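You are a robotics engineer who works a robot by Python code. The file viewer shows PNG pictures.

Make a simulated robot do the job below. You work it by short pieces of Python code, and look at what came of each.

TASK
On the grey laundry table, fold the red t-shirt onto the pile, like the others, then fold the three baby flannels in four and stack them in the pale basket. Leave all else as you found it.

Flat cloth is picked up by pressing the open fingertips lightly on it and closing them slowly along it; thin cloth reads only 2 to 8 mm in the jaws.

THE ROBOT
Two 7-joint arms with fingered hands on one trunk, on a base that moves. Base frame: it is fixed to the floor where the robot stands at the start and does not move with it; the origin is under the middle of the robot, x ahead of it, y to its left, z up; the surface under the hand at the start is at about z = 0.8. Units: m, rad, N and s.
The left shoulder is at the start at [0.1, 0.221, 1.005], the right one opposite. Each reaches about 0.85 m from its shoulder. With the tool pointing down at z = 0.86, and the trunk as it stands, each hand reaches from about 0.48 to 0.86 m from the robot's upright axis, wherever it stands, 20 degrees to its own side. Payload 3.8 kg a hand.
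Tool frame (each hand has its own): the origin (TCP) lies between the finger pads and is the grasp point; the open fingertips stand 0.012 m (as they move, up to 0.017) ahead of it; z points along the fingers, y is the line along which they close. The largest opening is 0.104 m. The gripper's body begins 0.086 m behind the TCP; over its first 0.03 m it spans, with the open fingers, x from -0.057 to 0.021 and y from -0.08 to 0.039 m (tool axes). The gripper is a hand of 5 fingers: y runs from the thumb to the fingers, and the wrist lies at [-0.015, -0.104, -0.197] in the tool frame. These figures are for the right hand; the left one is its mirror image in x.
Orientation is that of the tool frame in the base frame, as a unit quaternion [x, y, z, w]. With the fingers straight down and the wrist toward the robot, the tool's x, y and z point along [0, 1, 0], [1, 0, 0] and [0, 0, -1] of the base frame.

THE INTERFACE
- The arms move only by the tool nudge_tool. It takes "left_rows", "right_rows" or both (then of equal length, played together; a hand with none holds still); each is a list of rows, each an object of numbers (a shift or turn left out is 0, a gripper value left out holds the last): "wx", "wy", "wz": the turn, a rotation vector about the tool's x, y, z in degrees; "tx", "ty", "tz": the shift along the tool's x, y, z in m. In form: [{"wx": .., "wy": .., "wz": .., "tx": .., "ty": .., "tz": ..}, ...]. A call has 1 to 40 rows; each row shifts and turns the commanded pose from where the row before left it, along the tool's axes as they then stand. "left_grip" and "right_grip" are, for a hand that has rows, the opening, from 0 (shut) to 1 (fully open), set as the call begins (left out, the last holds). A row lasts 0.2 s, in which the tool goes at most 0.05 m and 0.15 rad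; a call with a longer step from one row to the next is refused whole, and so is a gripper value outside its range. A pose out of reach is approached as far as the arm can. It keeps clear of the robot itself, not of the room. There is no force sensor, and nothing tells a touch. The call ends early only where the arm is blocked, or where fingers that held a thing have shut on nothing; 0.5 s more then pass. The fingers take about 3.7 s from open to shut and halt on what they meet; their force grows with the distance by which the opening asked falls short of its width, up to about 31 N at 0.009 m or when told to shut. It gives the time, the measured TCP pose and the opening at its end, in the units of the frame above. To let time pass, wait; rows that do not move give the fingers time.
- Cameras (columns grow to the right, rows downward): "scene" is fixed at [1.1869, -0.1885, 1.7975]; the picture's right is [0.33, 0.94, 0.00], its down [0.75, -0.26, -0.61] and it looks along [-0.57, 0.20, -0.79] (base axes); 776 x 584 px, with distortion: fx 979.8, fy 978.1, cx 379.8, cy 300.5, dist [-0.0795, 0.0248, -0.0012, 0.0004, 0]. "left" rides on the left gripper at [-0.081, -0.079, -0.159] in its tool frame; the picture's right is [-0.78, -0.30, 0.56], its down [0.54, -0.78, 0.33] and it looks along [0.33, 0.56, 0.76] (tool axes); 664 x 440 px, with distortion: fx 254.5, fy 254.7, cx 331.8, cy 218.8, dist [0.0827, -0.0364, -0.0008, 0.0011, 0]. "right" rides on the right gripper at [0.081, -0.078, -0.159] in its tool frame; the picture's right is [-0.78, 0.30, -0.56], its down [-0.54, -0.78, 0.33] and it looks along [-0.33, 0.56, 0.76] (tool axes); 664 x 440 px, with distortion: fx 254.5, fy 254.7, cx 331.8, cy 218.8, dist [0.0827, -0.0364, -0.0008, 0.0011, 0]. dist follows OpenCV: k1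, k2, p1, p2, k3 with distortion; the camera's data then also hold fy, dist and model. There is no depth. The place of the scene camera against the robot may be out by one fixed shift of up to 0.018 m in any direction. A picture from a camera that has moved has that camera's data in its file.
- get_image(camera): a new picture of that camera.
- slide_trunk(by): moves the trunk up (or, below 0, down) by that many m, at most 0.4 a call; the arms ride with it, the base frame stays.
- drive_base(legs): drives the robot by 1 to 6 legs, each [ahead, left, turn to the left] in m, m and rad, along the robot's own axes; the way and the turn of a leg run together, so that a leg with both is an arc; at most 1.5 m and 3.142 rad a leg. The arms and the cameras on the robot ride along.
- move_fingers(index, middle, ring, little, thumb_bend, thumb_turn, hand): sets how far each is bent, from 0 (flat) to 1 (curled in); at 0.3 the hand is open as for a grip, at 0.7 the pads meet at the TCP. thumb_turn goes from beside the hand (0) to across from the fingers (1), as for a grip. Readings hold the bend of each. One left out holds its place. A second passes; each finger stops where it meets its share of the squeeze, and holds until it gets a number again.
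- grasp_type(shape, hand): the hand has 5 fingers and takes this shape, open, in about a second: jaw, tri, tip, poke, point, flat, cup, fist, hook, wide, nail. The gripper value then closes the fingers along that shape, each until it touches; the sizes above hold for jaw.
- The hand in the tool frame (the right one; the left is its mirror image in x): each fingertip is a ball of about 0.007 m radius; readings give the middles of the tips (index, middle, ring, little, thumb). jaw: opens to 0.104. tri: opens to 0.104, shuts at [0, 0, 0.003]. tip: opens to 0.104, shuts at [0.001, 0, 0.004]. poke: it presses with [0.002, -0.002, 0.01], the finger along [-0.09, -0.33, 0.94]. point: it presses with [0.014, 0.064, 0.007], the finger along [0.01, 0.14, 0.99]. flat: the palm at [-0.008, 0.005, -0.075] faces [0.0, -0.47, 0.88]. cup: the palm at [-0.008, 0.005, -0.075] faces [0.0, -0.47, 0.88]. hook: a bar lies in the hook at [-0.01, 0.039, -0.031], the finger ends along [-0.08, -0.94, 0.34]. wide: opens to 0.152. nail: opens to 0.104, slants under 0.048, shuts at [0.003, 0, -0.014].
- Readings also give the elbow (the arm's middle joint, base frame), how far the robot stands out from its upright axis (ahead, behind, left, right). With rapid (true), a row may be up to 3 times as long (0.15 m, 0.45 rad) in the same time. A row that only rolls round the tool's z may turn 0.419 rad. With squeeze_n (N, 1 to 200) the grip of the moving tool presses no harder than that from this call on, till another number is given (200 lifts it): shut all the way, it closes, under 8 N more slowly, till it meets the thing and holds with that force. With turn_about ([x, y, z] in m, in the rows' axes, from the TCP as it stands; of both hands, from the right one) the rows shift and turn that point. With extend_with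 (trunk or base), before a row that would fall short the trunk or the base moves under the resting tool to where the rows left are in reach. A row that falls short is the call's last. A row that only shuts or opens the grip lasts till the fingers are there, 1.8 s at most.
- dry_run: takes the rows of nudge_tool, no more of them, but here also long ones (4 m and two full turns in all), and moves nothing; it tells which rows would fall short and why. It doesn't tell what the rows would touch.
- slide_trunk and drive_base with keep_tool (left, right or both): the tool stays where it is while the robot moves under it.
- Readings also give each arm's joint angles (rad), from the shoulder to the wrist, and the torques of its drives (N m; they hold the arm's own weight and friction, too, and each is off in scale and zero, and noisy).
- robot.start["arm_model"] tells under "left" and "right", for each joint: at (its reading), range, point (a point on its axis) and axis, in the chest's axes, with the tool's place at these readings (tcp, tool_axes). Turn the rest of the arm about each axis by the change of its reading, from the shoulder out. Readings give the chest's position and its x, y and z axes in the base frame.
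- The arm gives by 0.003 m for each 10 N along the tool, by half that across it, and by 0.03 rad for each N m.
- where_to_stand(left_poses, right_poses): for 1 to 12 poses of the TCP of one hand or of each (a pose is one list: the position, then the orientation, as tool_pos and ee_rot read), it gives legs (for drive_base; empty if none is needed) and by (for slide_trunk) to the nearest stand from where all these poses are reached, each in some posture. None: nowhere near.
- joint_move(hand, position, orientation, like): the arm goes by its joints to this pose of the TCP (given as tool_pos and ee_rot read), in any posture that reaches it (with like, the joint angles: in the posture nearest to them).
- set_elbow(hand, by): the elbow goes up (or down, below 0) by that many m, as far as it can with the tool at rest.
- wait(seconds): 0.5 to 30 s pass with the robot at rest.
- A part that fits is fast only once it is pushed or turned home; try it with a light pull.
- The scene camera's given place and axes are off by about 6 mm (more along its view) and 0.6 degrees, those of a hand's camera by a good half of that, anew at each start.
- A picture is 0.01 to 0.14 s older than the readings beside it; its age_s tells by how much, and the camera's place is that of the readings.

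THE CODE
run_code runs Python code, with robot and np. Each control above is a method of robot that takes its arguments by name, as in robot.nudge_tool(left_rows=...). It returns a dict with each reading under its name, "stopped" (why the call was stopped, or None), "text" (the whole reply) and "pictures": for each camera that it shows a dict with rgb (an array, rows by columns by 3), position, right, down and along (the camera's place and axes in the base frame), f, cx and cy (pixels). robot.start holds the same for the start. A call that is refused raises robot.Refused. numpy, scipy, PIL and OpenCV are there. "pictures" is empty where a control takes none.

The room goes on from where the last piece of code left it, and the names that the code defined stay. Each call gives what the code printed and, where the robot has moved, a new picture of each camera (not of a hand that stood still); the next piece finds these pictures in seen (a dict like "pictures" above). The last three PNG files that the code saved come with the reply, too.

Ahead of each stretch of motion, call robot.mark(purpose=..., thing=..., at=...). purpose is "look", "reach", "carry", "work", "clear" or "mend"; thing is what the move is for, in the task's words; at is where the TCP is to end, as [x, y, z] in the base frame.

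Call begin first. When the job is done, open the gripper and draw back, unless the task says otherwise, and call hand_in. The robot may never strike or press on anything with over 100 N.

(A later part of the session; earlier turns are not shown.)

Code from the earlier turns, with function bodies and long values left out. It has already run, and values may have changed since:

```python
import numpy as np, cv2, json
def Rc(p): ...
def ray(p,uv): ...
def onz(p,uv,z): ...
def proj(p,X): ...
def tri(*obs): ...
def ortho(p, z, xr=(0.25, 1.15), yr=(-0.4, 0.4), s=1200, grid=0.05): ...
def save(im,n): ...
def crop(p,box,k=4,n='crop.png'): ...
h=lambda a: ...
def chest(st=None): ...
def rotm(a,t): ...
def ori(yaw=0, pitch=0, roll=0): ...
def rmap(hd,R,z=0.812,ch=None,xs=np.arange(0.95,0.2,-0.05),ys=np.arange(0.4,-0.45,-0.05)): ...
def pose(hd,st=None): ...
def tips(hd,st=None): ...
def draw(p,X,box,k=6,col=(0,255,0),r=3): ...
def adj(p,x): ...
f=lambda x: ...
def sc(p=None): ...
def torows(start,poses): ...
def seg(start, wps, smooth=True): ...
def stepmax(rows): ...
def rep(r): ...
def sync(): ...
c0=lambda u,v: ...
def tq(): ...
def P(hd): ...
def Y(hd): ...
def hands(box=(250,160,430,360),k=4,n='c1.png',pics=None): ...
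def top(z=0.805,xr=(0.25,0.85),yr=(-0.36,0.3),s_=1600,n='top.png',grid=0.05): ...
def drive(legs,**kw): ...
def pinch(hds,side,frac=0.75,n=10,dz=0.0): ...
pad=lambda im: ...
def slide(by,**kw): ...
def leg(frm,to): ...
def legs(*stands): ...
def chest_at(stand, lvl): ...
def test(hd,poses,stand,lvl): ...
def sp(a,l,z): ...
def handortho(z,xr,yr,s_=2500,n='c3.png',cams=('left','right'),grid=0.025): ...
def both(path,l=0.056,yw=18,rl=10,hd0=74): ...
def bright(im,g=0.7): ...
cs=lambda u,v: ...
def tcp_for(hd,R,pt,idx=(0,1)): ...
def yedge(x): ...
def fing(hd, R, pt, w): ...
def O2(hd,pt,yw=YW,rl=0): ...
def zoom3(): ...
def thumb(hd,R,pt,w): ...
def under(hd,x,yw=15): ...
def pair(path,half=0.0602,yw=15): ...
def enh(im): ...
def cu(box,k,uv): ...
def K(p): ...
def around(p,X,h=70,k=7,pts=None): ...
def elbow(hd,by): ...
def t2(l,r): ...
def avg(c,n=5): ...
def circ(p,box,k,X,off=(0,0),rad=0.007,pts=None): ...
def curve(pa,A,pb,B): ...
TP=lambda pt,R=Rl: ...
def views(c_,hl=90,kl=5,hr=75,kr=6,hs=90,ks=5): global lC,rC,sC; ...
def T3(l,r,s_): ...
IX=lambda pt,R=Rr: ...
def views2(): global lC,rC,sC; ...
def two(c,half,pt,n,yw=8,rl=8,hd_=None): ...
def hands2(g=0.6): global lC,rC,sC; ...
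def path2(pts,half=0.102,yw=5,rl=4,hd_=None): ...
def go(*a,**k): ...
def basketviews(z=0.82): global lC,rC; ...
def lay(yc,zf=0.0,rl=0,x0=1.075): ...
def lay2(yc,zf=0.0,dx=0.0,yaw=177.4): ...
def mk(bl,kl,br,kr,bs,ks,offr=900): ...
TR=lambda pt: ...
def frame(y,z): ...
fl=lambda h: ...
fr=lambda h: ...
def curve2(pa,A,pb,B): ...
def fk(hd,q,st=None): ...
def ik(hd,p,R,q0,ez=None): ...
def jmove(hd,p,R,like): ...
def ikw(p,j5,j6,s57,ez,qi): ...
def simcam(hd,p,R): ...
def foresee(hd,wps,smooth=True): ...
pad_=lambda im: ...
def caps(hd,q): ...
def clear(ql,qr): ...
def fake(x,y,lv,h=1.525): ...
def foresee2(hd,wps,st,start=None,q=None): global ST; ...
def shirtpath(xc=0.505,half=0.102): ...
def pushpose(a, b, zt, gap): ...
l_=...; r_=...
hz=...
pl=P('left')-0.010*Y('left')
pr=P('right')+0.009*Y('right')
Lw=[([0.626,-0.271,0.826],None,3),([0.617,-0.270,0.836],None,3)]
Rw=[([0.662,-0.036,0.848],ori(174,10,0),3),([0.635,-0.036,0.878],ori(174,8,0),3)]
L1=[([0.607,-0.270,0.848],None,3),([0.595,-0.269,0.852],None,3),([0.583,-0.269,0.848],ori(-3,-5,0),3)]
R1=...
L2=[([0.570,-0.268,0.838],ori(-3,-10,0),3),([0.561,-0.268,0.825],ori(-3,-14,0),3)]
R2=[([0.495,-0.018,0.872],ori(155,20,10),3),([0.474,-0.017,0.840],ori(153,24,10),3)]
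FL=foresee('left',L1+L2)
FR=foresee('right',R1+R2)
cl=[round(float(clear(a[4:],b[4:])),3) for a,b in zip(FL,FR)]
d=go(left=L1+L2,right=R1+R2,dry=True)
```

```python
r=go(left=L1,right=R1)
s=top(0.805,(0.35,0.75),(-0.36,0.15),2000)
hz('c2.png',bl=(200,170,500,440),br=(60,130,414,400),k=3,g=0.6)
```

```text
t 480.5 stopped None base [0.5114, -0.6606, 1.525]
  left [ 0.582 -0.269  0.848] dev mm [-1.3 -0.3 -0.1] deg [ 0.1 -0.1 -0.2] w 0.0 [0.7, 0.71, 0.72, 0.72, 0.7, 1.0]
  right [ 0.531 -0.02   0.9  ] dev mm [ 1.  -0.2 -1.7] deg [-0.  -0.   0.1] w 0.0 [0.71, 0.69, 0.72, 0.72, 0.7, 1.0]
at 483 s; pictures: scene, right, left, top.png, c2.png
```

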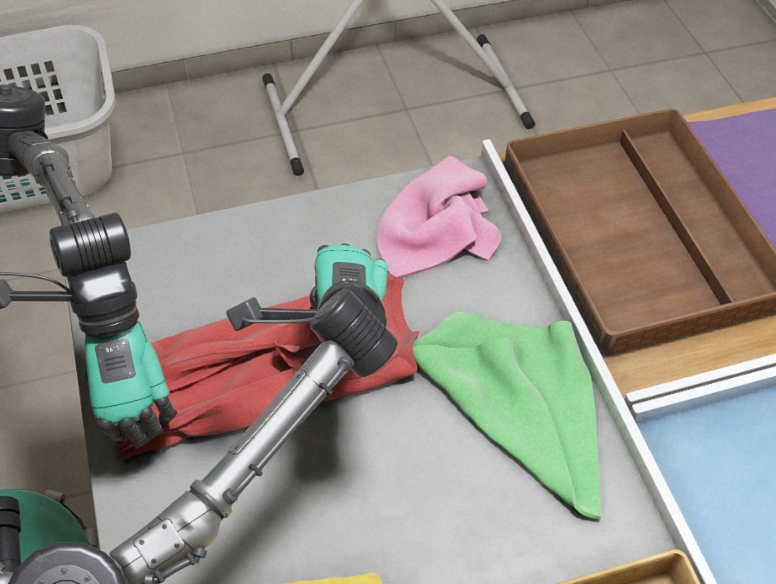

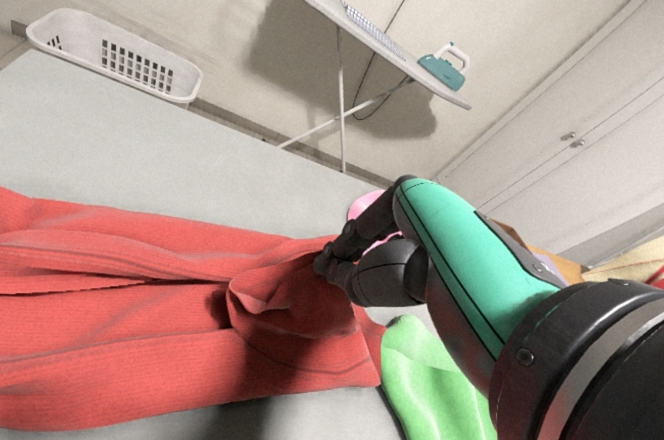

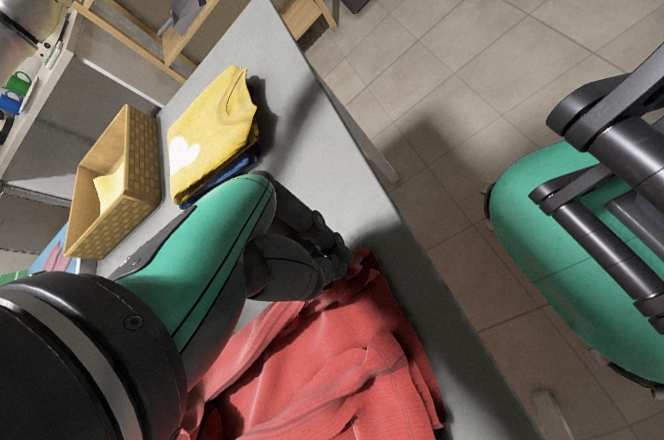

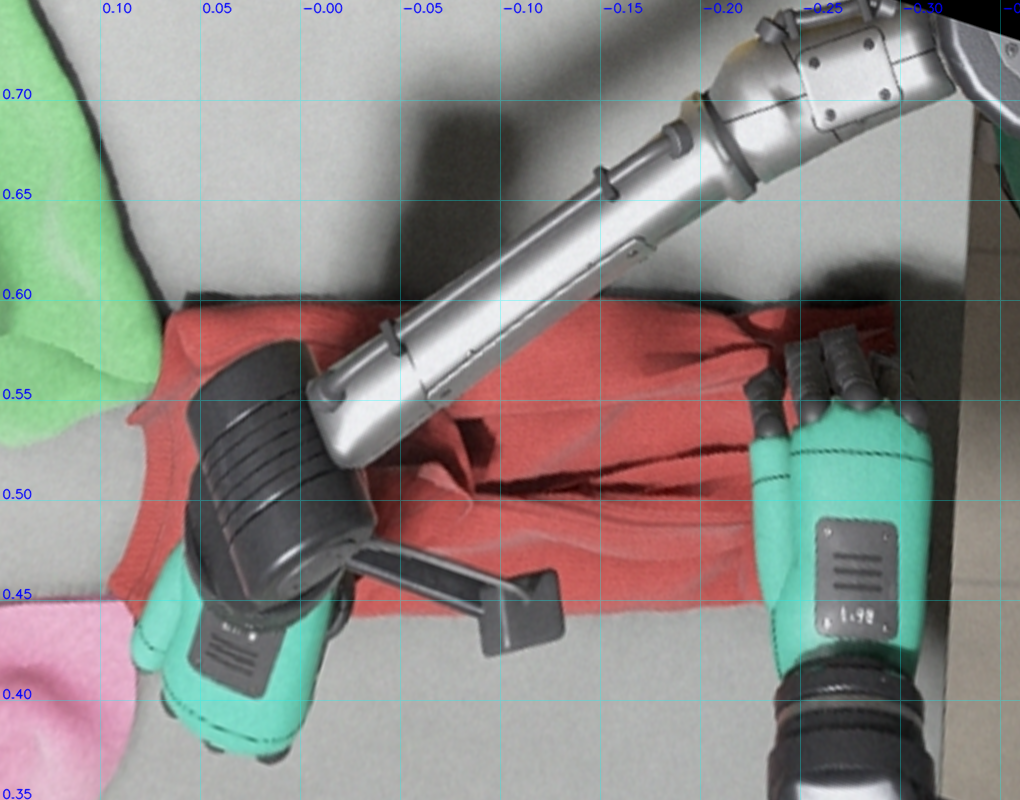

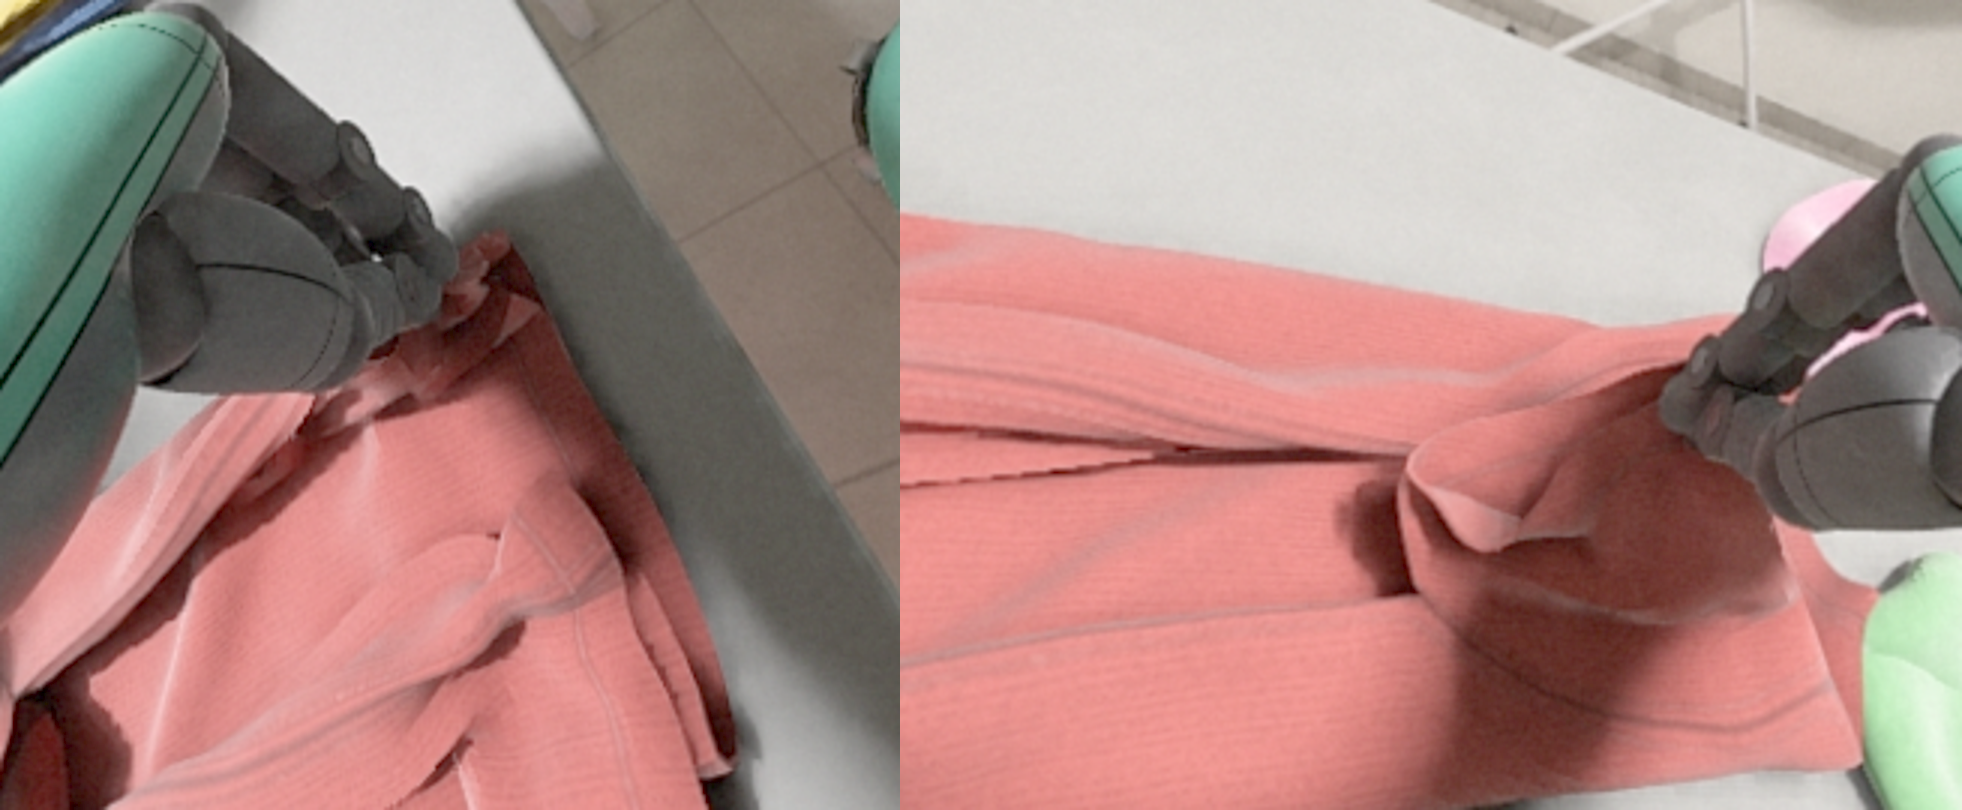

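```python
L2=[([0.567,-0.268,0.839],ori(-3,-10,0),3),([0.553,-0.268,0.826],ori(-3,-14,0),3)]
R2=[([0.503,-0.022,0.870],ori(155,18,10),3),([0.486,-0.024,0.840],ori(153,20,10),3)]
FR=foresee('right',R2); print(FR[-1])
r=go(left=L2,right=R2); tq()
s=top(0.805,(0.35,0.75),(-0.36,0.15),2000)
hz('c2.png',bl=(200,170,500,440),br=(60,130,414,400),k=3,g=0.6)
```

```text
[ 0.826 -0.335  0.981  0.     1.4    0.349 -1.176  1.112  1.852 -0.857 -0.703]
t 487.3 stopped None base [0.5114, -0.6606, 1.525]
  left [ 0.552 -0.268  0.826] dev mm [-1.4 -0.3 -0.2] deg [-0. -0. -0.] w 0.0 [0.7, 0.71, 0.72, 0.72, 0.7, 1.0]
  right [ 0.487 -0.025  0.838] dev mm [ 1.1 -0.8 -1.8] deg [-0.2 -0.3  0.1] w 0.0 [0.71, 0.69, 0.72, 0.72, 0.7, 1.0]
    left [12.3, -0.16, 6.55, 3.16, 0.2, 0.5, -0.03] tipz [0.814 0.813 0.818 0.83  0.818]
    right [18.34, 0.16, 6.33, 3.06, 0.54, 0.6, -0.02] tipz [0.829 0.826 0.827 0.835 0.829]
at 487 s; pictures: scene, right, left, top.png, c2.png
```

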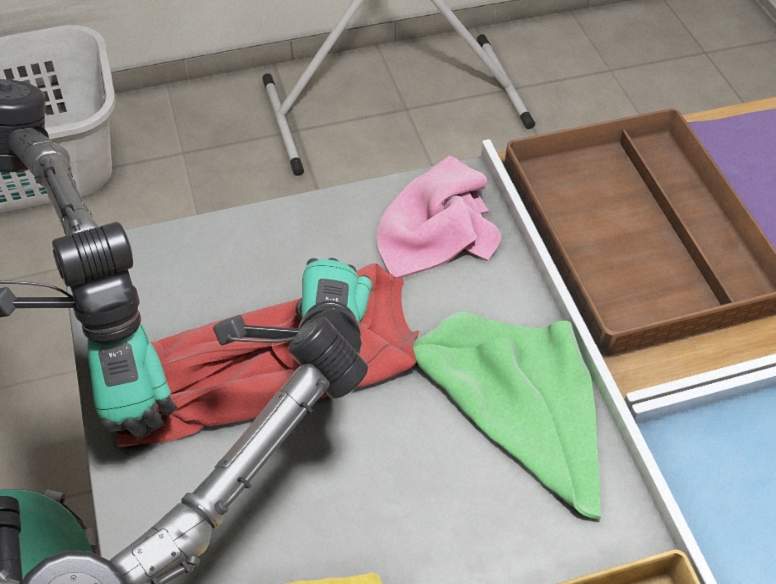

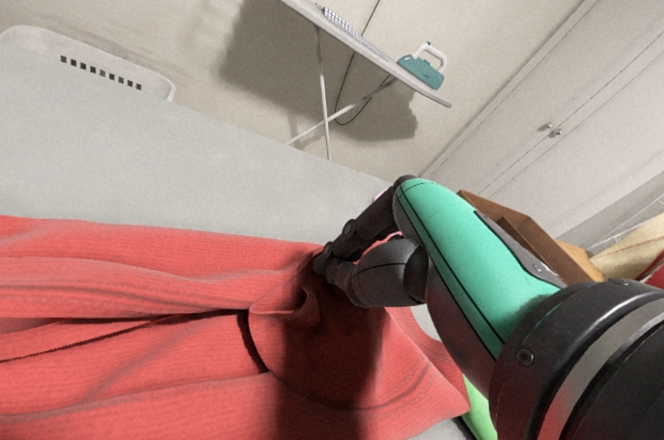

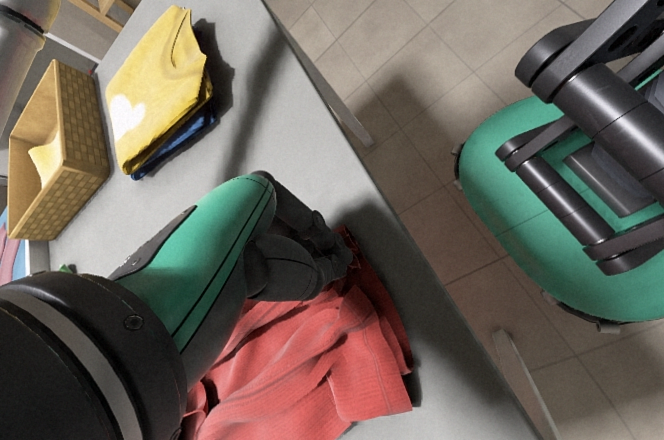

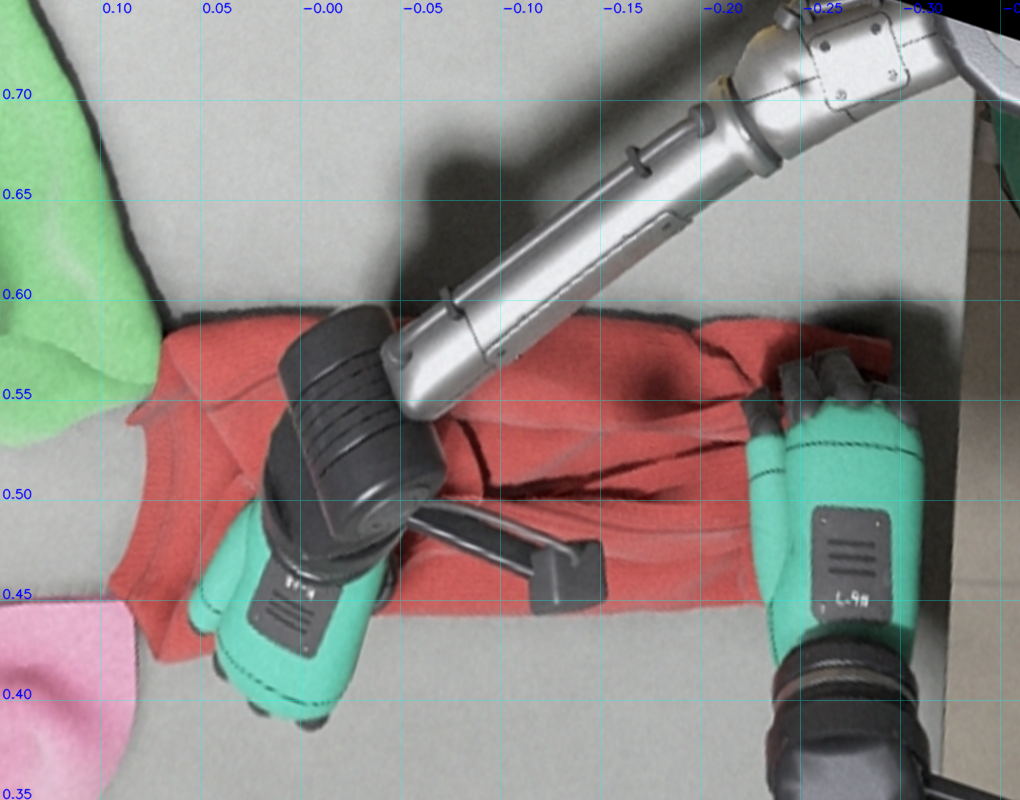

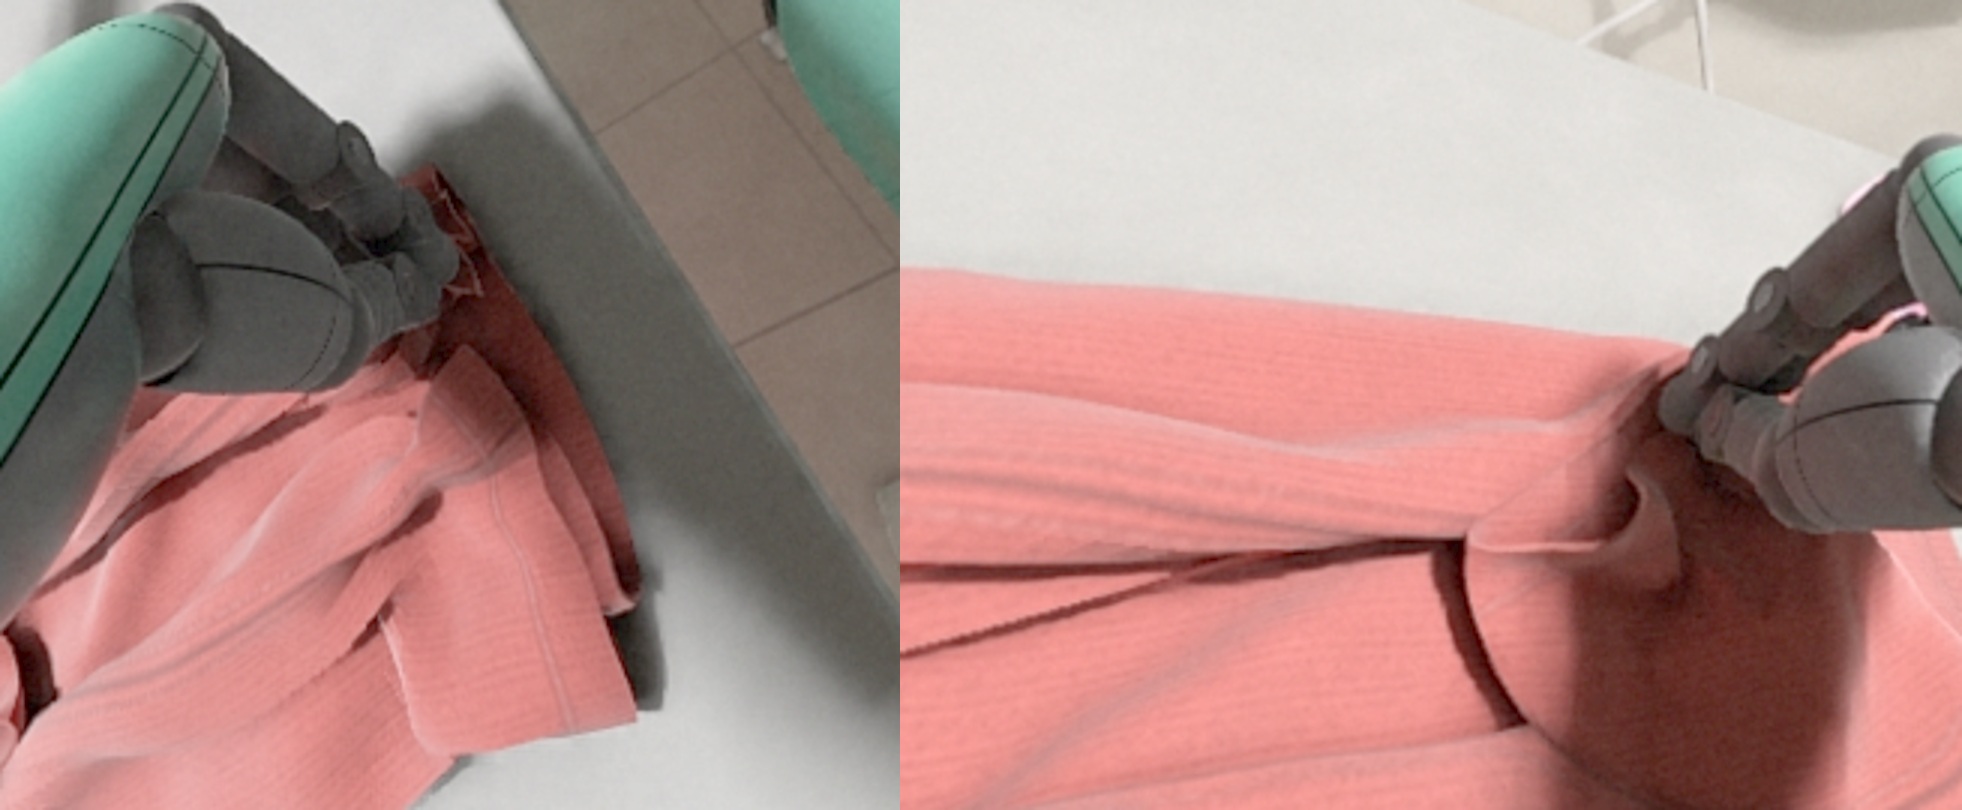

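```python
La=[([0.540,-0.268,0.826],None,5),([0.532,-0.267,0.834],None,2),([0.522,-0.264,0.862],ori(0,-10,0),2)]
Ra=[([0.476,-0.028,0.836],None,5),([0.470,-0.036,0.843],None,2),([0.475,-0.05,0.875],ori(153,18,9),2)]
OLs=ori(25,12,0); ORs=ori(150,12,0)
Lb=[([0.47,-0.255,0.875],ori(14,4,0),4),([0.455,-0.250,0.862],OLs,4),([0.455,-0.250,0.845],OLs,2)]
Rb=[([0.55,-0.14,0.90],ori(151,14,4),4),([0.578,-0.245,0.87],ORs,4),([0.578,-0.252,0.845],ORs,2)]
Lc=[([0.455,-0.250,0.818],None,3),([0.453,-0.318,0.818],None,7)]; Rc=[([0.578,-0.252,0.818],None,3),([0.576,-0.308,0.818],None,7)]
FL=foresee('left',La+Lb+Lc); FR=foresee('right',Ra+Rb+Rc); print(FL[::3]); print(FR[::3])
cl=[round(float(clear(a[4:],b[4:])),3) for a,b in zip(FL,FR)]; print(cl)
d=go(left=La+Lb+Lc,right=Ra+Rb+Rc,dry=True)
```

```text
[[ 0.188 -0.33   0.966  0.     1.318  0.518 -1.204  2.     1.32  -1.444 -0.211]
 [ 0.181 -0.333  0.966  0.     1.313  0.545 -1.197  2.017  1.328 -1.443 -0.221]
 [ 0.172 -0.336  0.97   0.     1.318  0.578 -1.176  2.038  1.355 -1.455 -0.232]
 [ 0.133 -0.358  0.976  0.     1.28   0.726 -1.053  2.142  1.418 -1.375 -0.183]
 [ 0.07  -0.419  0.985  0.     1.125  1.011 -0.914  2.281  1.464 -1.129 -0.164]
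 [ 0.044 -0.456  0.996  0.     1.009  1.163 -0.879  2.361  1.388 -0.918 -0.077]
 [ 0.039 -0.469  0.994  0.     0.935  1.2   -0.904  2.375  1.295 -0.81  -0.038]
 [ 0.04  -0.472  0.987  0.     0.885  1.191 -0.942  2.349  1.236 -0.757 -0.059]
 [ 0.035 -0.479  0.992  0.     0.864  1.227 -0.943  2.4    1.204 -0.74  -0.023]
 [ 0.044 -0.524  0.941  0.016  0.335  1.11  -0.449  2.513  1.128 -0.912 -0.091]]
[[ 0.826 -0.335  0.981  0.     1.404  0.349 -1.189  1.109  1.863 -0.849 -0.707]
 [ 0.824 -0.335  0.98   0.     1.402  0.342 -1.196  1.117  1.854 -0.836 -0.694]
 [ 0.828 -0.336  0.982  0.     1.409  0.359 -1.213  1.178  1.83  -0.816 -0.633]
 [ 0.866 -0.343  1.008  0.     1.495  0.497 -1.261  1.427  1.728 -0.829 -0.39 ]
 [ 0.946 -0.396  1.026  0.     1.51   0.831 -1.279  1.882  1.592 -0.826 -0.142]
 [ 0.992 -0.456  1.032  0.     1.452  1.088 -1.311  2.277  1.372 -0.775  0.089]
 [ 0.998 -0.47   1.023  0.     1.377  1.131 -1.363  2.349  1.205 -0.722  0.161]
 [ 0.996 -0.471  1.014  0.     1.325  1.121 -1.4    2.323  1.131 -0.674  0.159]
 [ 0.999 -0.477  1.015  0.     1.312  1.143 -1.402  2.365  1.094 -0.675  0.193]
 [ 1.006 -0.491  1.017  0.     1.277  1.196 -1.406  2.47   0.996 -0.682  0.279]]
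[0.05, 0.049, 0.048, 0.047, 0.046, 0.043, 0.038, 0.035, 0.033, 0.037, 0.054, 0.053, 0.048, 0.04, 0.039, 0.044, 0.048, 0.048, 0.048, 0.048, 0.048, 0.048, 0.048, 0.048, 0.048, 0.048, 0.048, 0.048, 0.048]
{'left_rows': array([0.016, 0.086]), 'right_rows': array([0.036, 0.031])}
left hand would fall short: row 28, 29 (row 28: joint 4 at its end (1 is at the shoulder); short by 0.005 m and 0.0 rad; the last pose is in reach with the trunk moved by 0.05 m; with extend_with the robot looks for a place from which the rows are in reach)
left fingertips at the last pose, as now bent (base frame): [[0.459, -0.323, 0.815], [0.449, -0.306, 0.813], [0.441, -0.294, 0.817], [0.434, -0.28, 0.83], [0.45, -0.319, 0.815]]
right fingertips at the last pose, as now bent (base frame): [[0.574, -0.315, 0.813], [0.575, -0.296, 0.812], [0.59, -0.285, 0.816], [0.599, -0.272, 0.828], [0.578, -0.306, 0.814]]
at 487 s; pictures: scene
```

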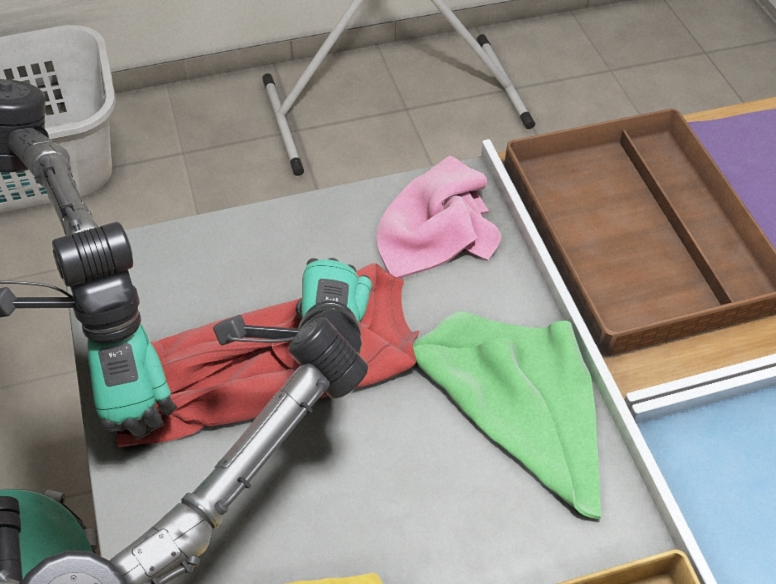

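```python
OLs=ori(10,6,0); ORs=ori(160,10,0)
Lb=[([0.485,-0.245,0.875],ori(6,0,0),4),([0.464,-0.228,0.865],OLs,4),([0.462,-0.226,0.850],OLs,2)]
Rb=[([0.55,-0.13,0.90],ori(155,14,4),4),([0.572,-0.228,0.872],ORs,4),([0.572,-0.236,0.850],ORs,2)]
Lc=[([0.462,-0.226,0.818],None,3),([0.460,-0.294,0.818],None,7)]; Rc=[([0.572,-0.236,0.818],None,3),([0.570,-0.292,0.818],None,7)]
FL=foresee('left',La+Lb+Lc); FR=foresee('right',Ra+Rb+Rc); print(FL[-1],FL[:,2].min()); print(FR[-1],FR[:,2].min())
cl=[round(float(clear(a[4:],b[4:])),3) for a,b in zip(FL,FR)]; print(cl)
d=go(left=La+Lb+Lc,right=Ra+Rb+Rc,dry=True)
if 'every row is in reach' in d['text'] and min(cl)>0.02:
    robot.mark(purpose='clear',thing='red t-shirt, right flap',at=[0.475,-0.05,0.875])
    r=go(left=La,right=Ra,lg=0.24,rg=0.24)
    hz('c2.png',bl=(200,170,500,440),br=(60,130,414,400),k=3,g=0.6)
```

```text
[ 0.047 -0.46   0.981  0.     0.928  1.141 -0.947  2.372  1.416 -0.946 -0.305] 0.9642867442336598
[ 0.997 -0.473  1.014  0.     1.317  1.13  -1.393  2.376  1.286 -0.718 -0.052] 0.980034312632648
[0.05, 0.049, 0.048, 0.047, 0.046, 0.043, 0.038, 0.035, 0.033, 0.035, 0.049, 0.045, 0.035, 0.022, 0.014, 0.014, 0.017, 0.018, 0.019, 0.019, 0.019, 0.019, 0.019, 0.019, 0.019, 0.018, 0.018, 0.018, 0.018]
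{'left_rows': array([0.016, 0.051]), 'right_rows': array([0.034, 0.03 ])}
every row is in reach
left fingertips at the last pose, as now bent (base frame): [[0.465, -0.301, 0.814], [0.46, -0.282, 0.813], [0.455, -0.267, 0.817], [0.453, -0.252, 0.83], [0.458, -0.294, 0.815]]
right fingertips at the last pose, as now bent (base frame): [[0.57, -0.299, 0.813], [0.567, -0.281, 0.811], [0.58, -0.267, 0.816], [0.586, -0.253, 0.828], [0.572, -0.29, 0.814]]
at 487 s; pictures: scene
```

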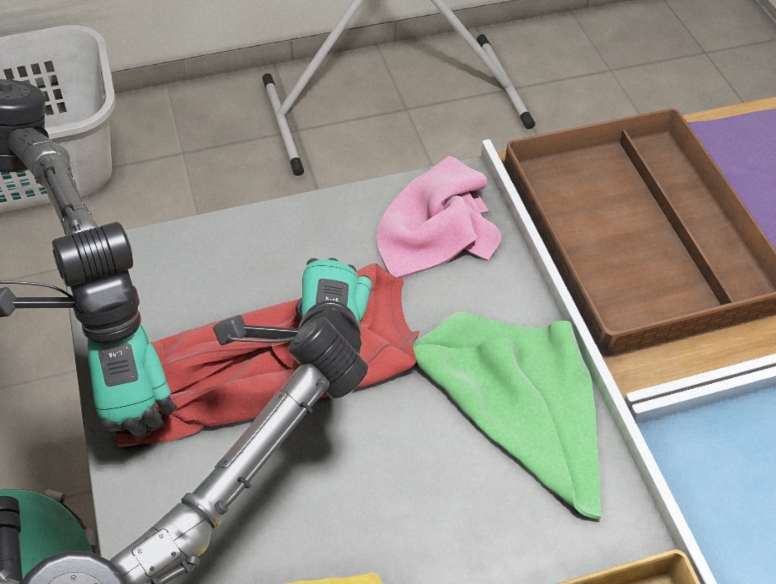

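```python
robot.mark(purpose='clear',thing='red t-shirt, right flap',at=[0.475,-0.05,0.875])
r=go(left=La,right=Ra,lg=0.24,rg=0.24)
hz('c2.png',bl=(200,170,500,440),br=(60,130,414,400),k=3,g=0.6)
OLs=ori(10,11,0); ORs=ori(160,18,0)
Lb=[([0.48,-0.245,0.875],ori(6,2,0),4),([0.457,-0.228,0.865],OLs,4),([0.456,-0.226,0.850],OLs,2)]
Rb=[([0.555,-0.13,0.90],ori(156,18,4),4),([0.578,-0.228,0.872],ORs,4),([0.578,-0.236,0.850],ORs,2)]
Lc=[([0.456,-0.226,0.818],None,3),([0.454,-0.294,0.818],None,7)]; Rc=[([0.578,-0.236,0.818],None,3),([0.576,-0.292,0.818],None,7)]
FL=foresee('left',Lb+Lc); FR=foresee('right',Rb+Rc); print(FL[-1],FL[:,2].min()); print(FR[-1],FR[:,2].min())
cl=[round(float(clear(a[4:],b[4:])),3) for a,b in zip(FL,FR)]; print(cl)
d=go(left=Lb+Lc,right=Rb+Rc,dry=True)
```

```text
t 489.9 stopped None base [0.5114, -0.6606, 1.525]
  left [ 0.521 -0.265  0.862] dev mm [-0.8 -0.7 -0.4] deg [ 0.  -0.1  0.1] w 0.0244 [0.61, 0.6, 0.6, 0.61, 0.61, 1.0]
  right [ 0.475 -0.05   0.873] dev mm [ 0.4  0.1 -1.9] deg [ 0.2  0.  -0. ] w 0.025 [0.6, 0.6, 0.61, 0.61, 0.6, 1.0]
[ 0.035 -0.48   0.99   0.     0.84   1.221 -0.894  2.378  1.511 -0.82  -0.426] 0.9649690033803644
[ 1.01  -0.503  1.016  0.     1.221  1.235 -1.369  2.387  1.385 -0.523 -0.232] 1.0066225932033084
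[0.045, 0.061, 0.051, 0.044, 0.036, 0.034, 0.038, 0.045, 0.046, 0.047, 0.047, 0.047, 0.047, 0.047, 0.047, 0.046, 0.046, 0.046, 0.046, 0.046]
{'left_rows': array([0.016, 0.059]), 'right_rows': array([0.034, 0.022])}
every row is in reach
left fingertips at the last pose, as now bent (base frame): [[0.473, -0.297, 0.818], [0.471, -0.281, 0.818], [0.468, -0.265, 0.822], [0.465, -0.249, 0.834], [0.434, -0.298, 0.811]]
right fingertips at the last pose, as now bent (base frame): [[0.556, -0.292, 0.818], [0.561, -0.275, 0.818], [0.567, -0.261, 0.822], [0.574, -0.247, 0.834], [0.594, -0.299, 0.807]]
at 490 s; pictures: scene, right, left, c2.png
```

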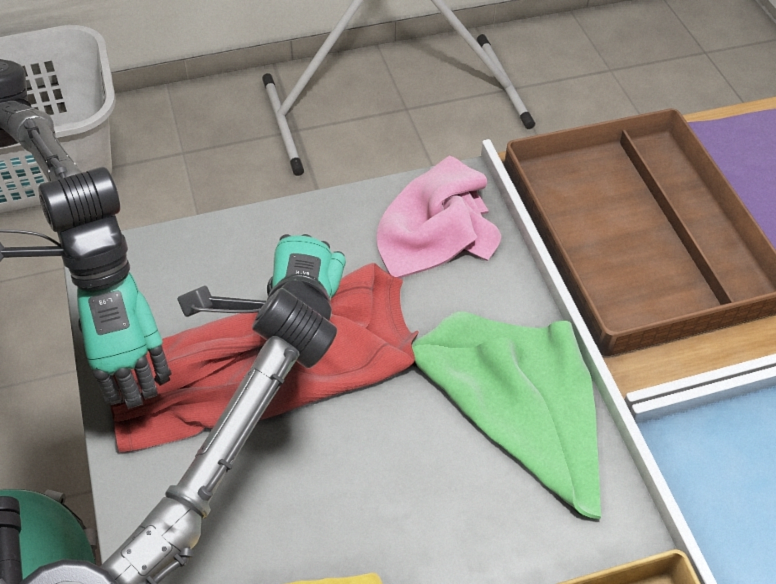

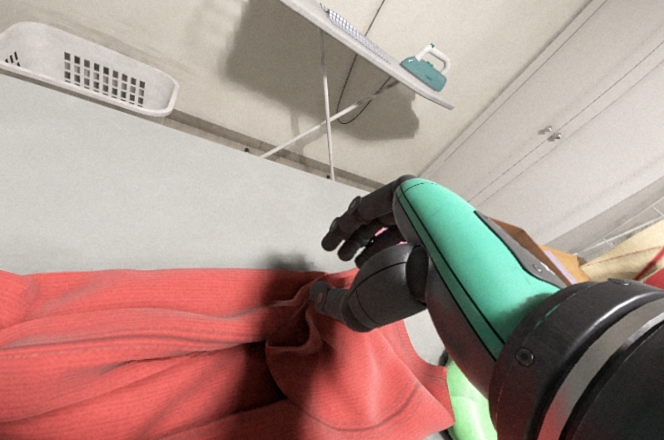

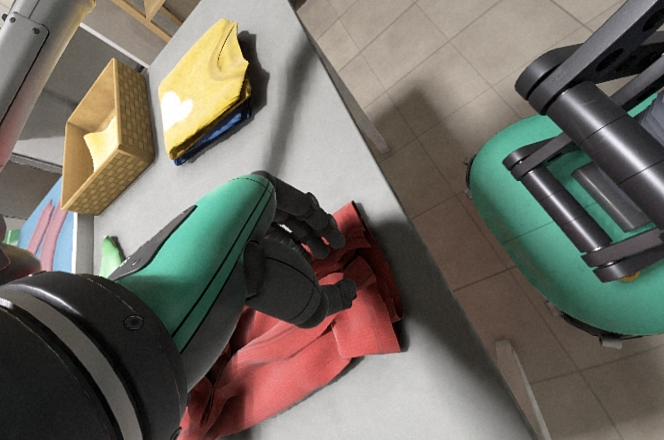

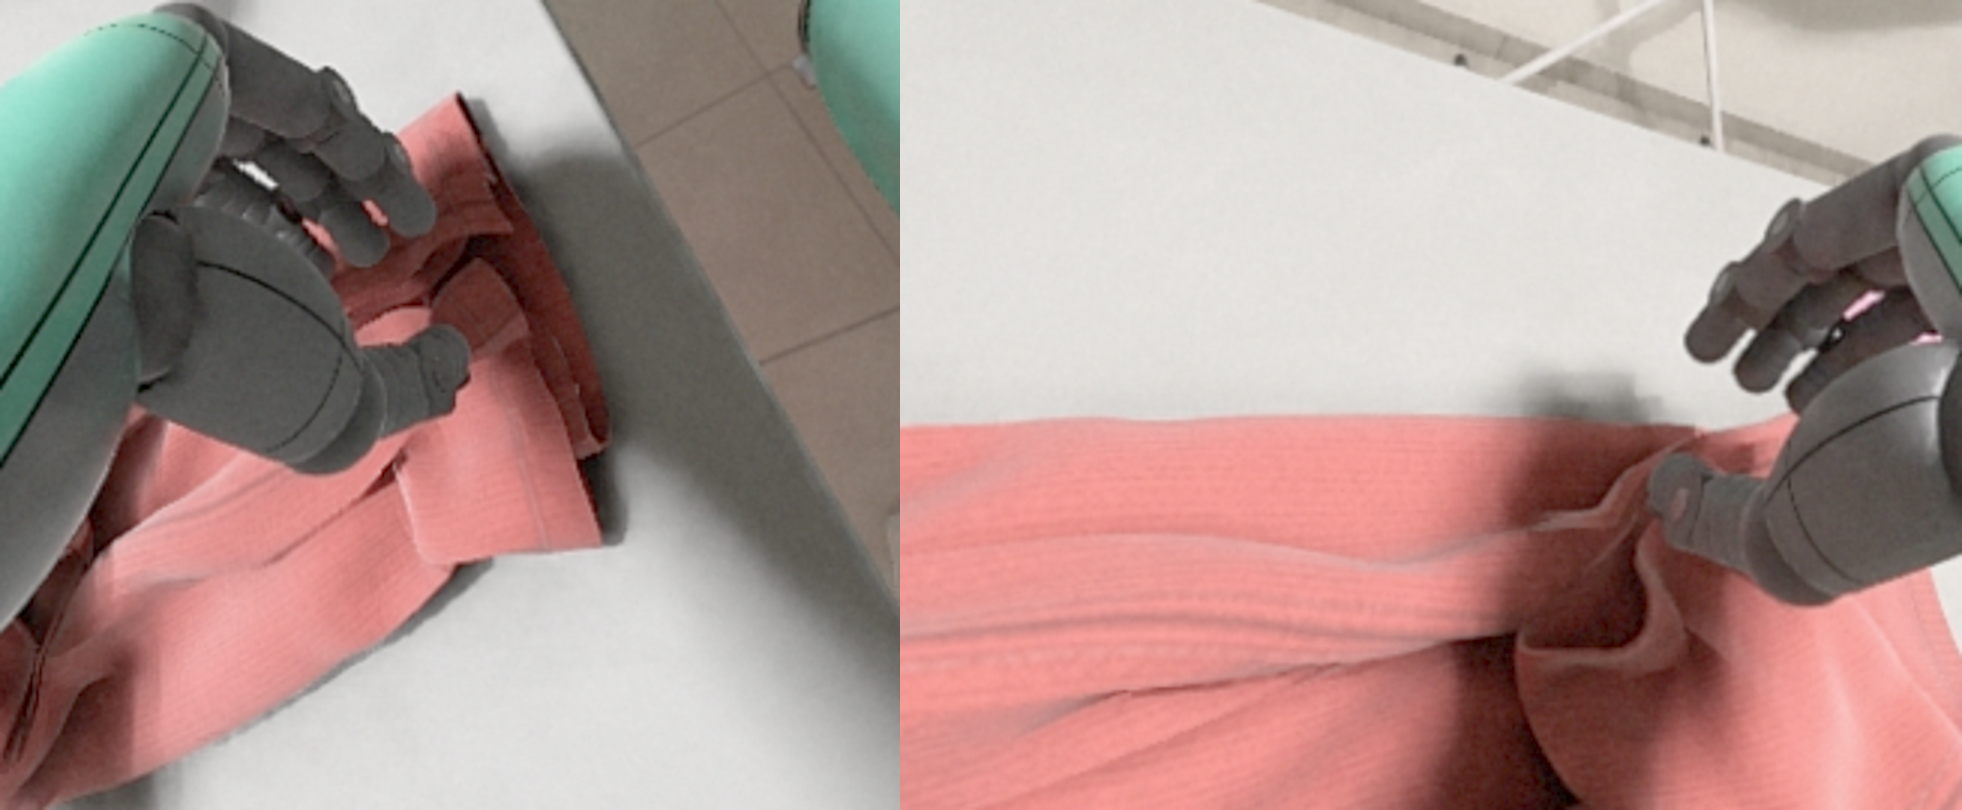

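```python
robot.mark(purpose='reach',thing='red t-shirt, hem end',at=[0.574,-0.236,0.82])
r=go(left=[([0.50,-0.256,0.872],ori(3,-4,0),2)],right=[([0.487,-0.066,0.90],ori(154,18,7),2)])
hz('c2.png',bl=(200,170,500,440),br=(60,130,414,400),k=3,g=0.6)
```

```text
t 490.8 stopped None base [0.5114, -0.6606, 1.525]
  left [ 0.499 -0.257  0.872] dev mm [-1.1 -0.8 -0.2] deg [ 0.  -0.  -0.5] w 0.0246 [0.61, 0.6, 0.6, 0.61, 0.61, 1.0]
  right [ 0.487 -0.066  0.898] dev mm [ 0.5  0.1 -2. ] deg [ 0.1 -0.1 -0.4] w 0.025 [0.6, 0.6, 0.61, 0.61, 0.6, 1.0]
at 491 s; pictures: scene, right, left, c2.png
```

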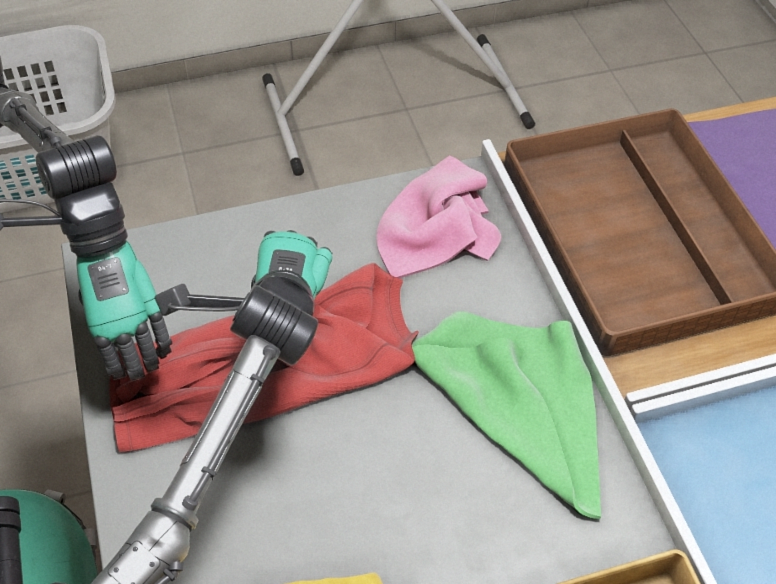

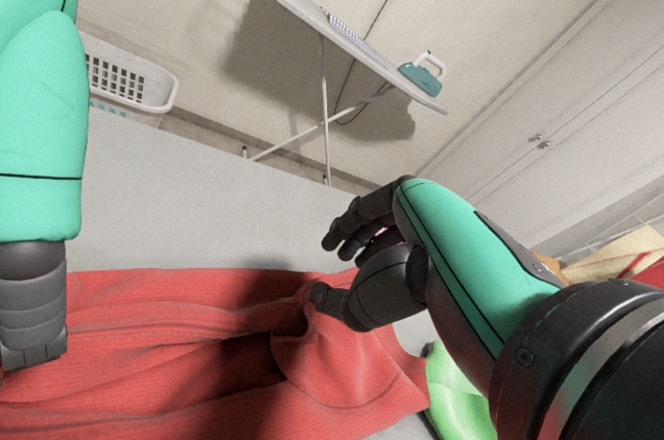

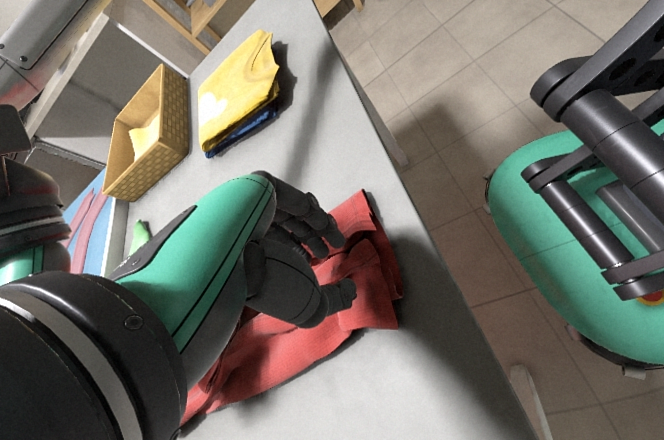

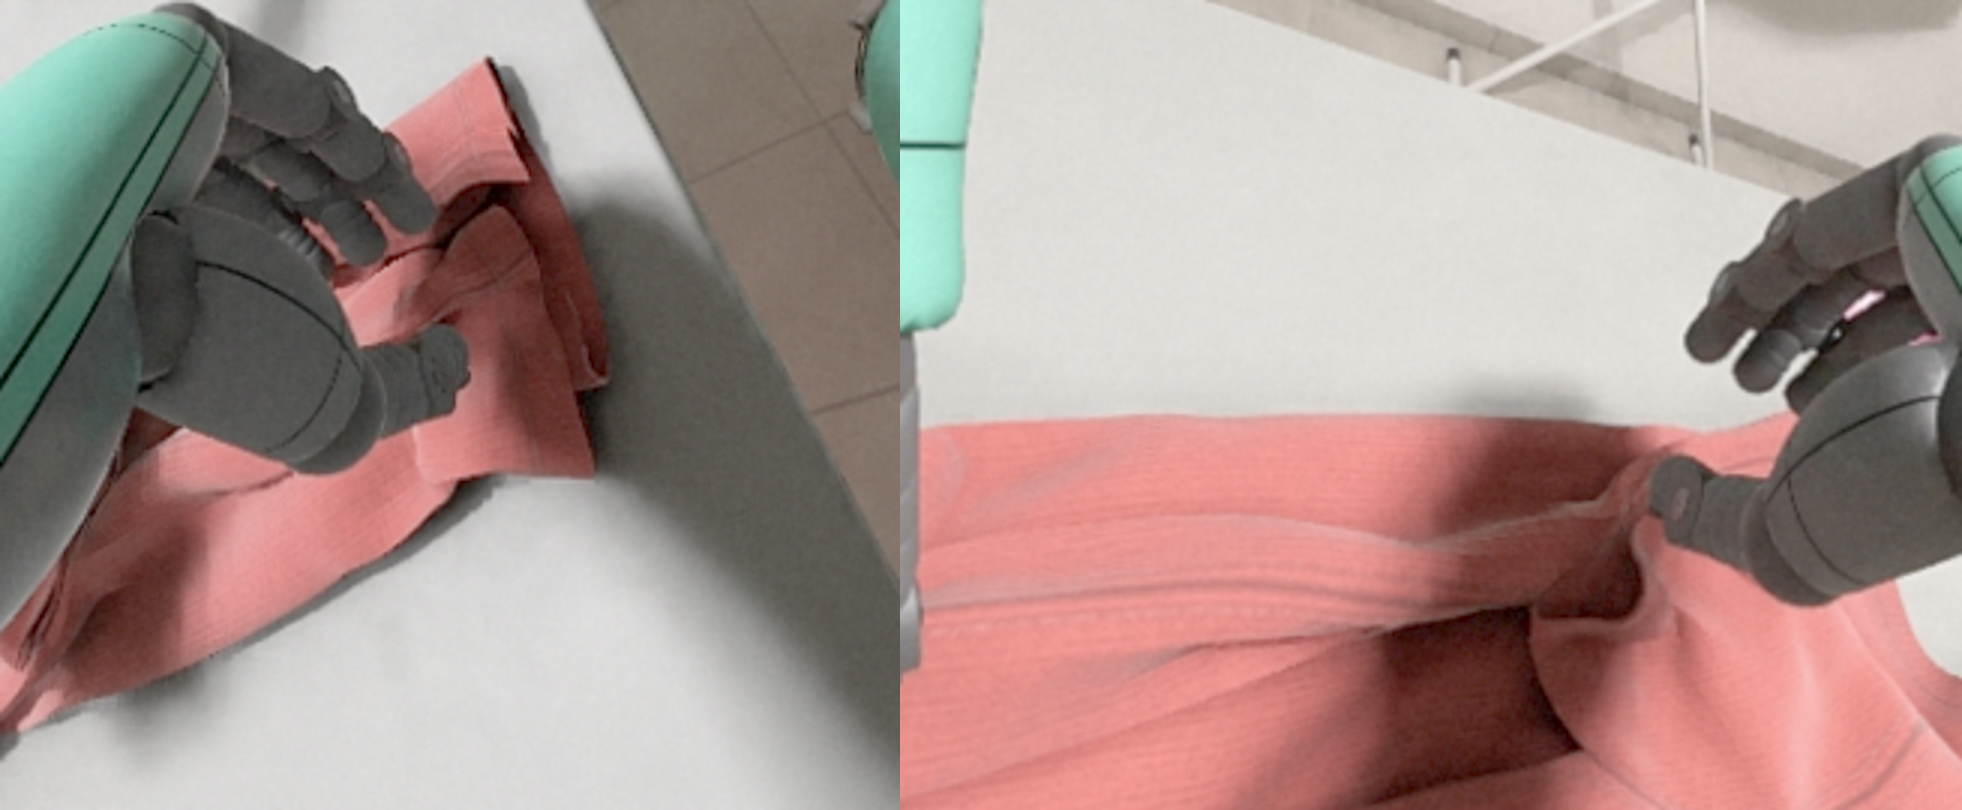

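```python
s=avg('scene',3); save(bright(crop(s,(200,220,440,440),5,None),0.7),'c1.png')
r_=avg('right',4); save(bright(crop(r_,(250,230,400,380),7,None),0.6),'c2.png')
print(tips('right'), r_['position'])
for z in (0.81,0.83,0.86,0.885): print(z,onz(r_,[(308,287),(303,315),(272,337)],z))
```

```text
[[ 0.468 -0.063  0.901]
 [ 0.473 -0.047  0.899]
 [ 0.482 -0.033  0.901]
 [ 0.49  -0.019  0.911]
 [ 0.505 -0.075  0.888]] [ 0.574 -0.178  1.032]
Traceback (most recent call last):
  File "code242", line 4, in <module>
    for z in (0.81,0.83,0.86,0.885): print(z,onz(r_,[(308,287),(303,315),(272,337)],z))
                                             ~~~^^^^^^^^^^^^^^^^^^^^^^^^^^^^^^^^^^^^^^
  File "code2", line 10, in onz
    d=ray(p,uv); o=np.array(p['position']); t=(z-o[2])/d[:,2]
  File "code2", line 7, in ray
    d=np.c_[n,np.ones(len(n))]@Rc(p).T
                               ~~^^^
TypeError: 'list' object is not callable
at 491 s; pictures: c1.png, c2.png
```

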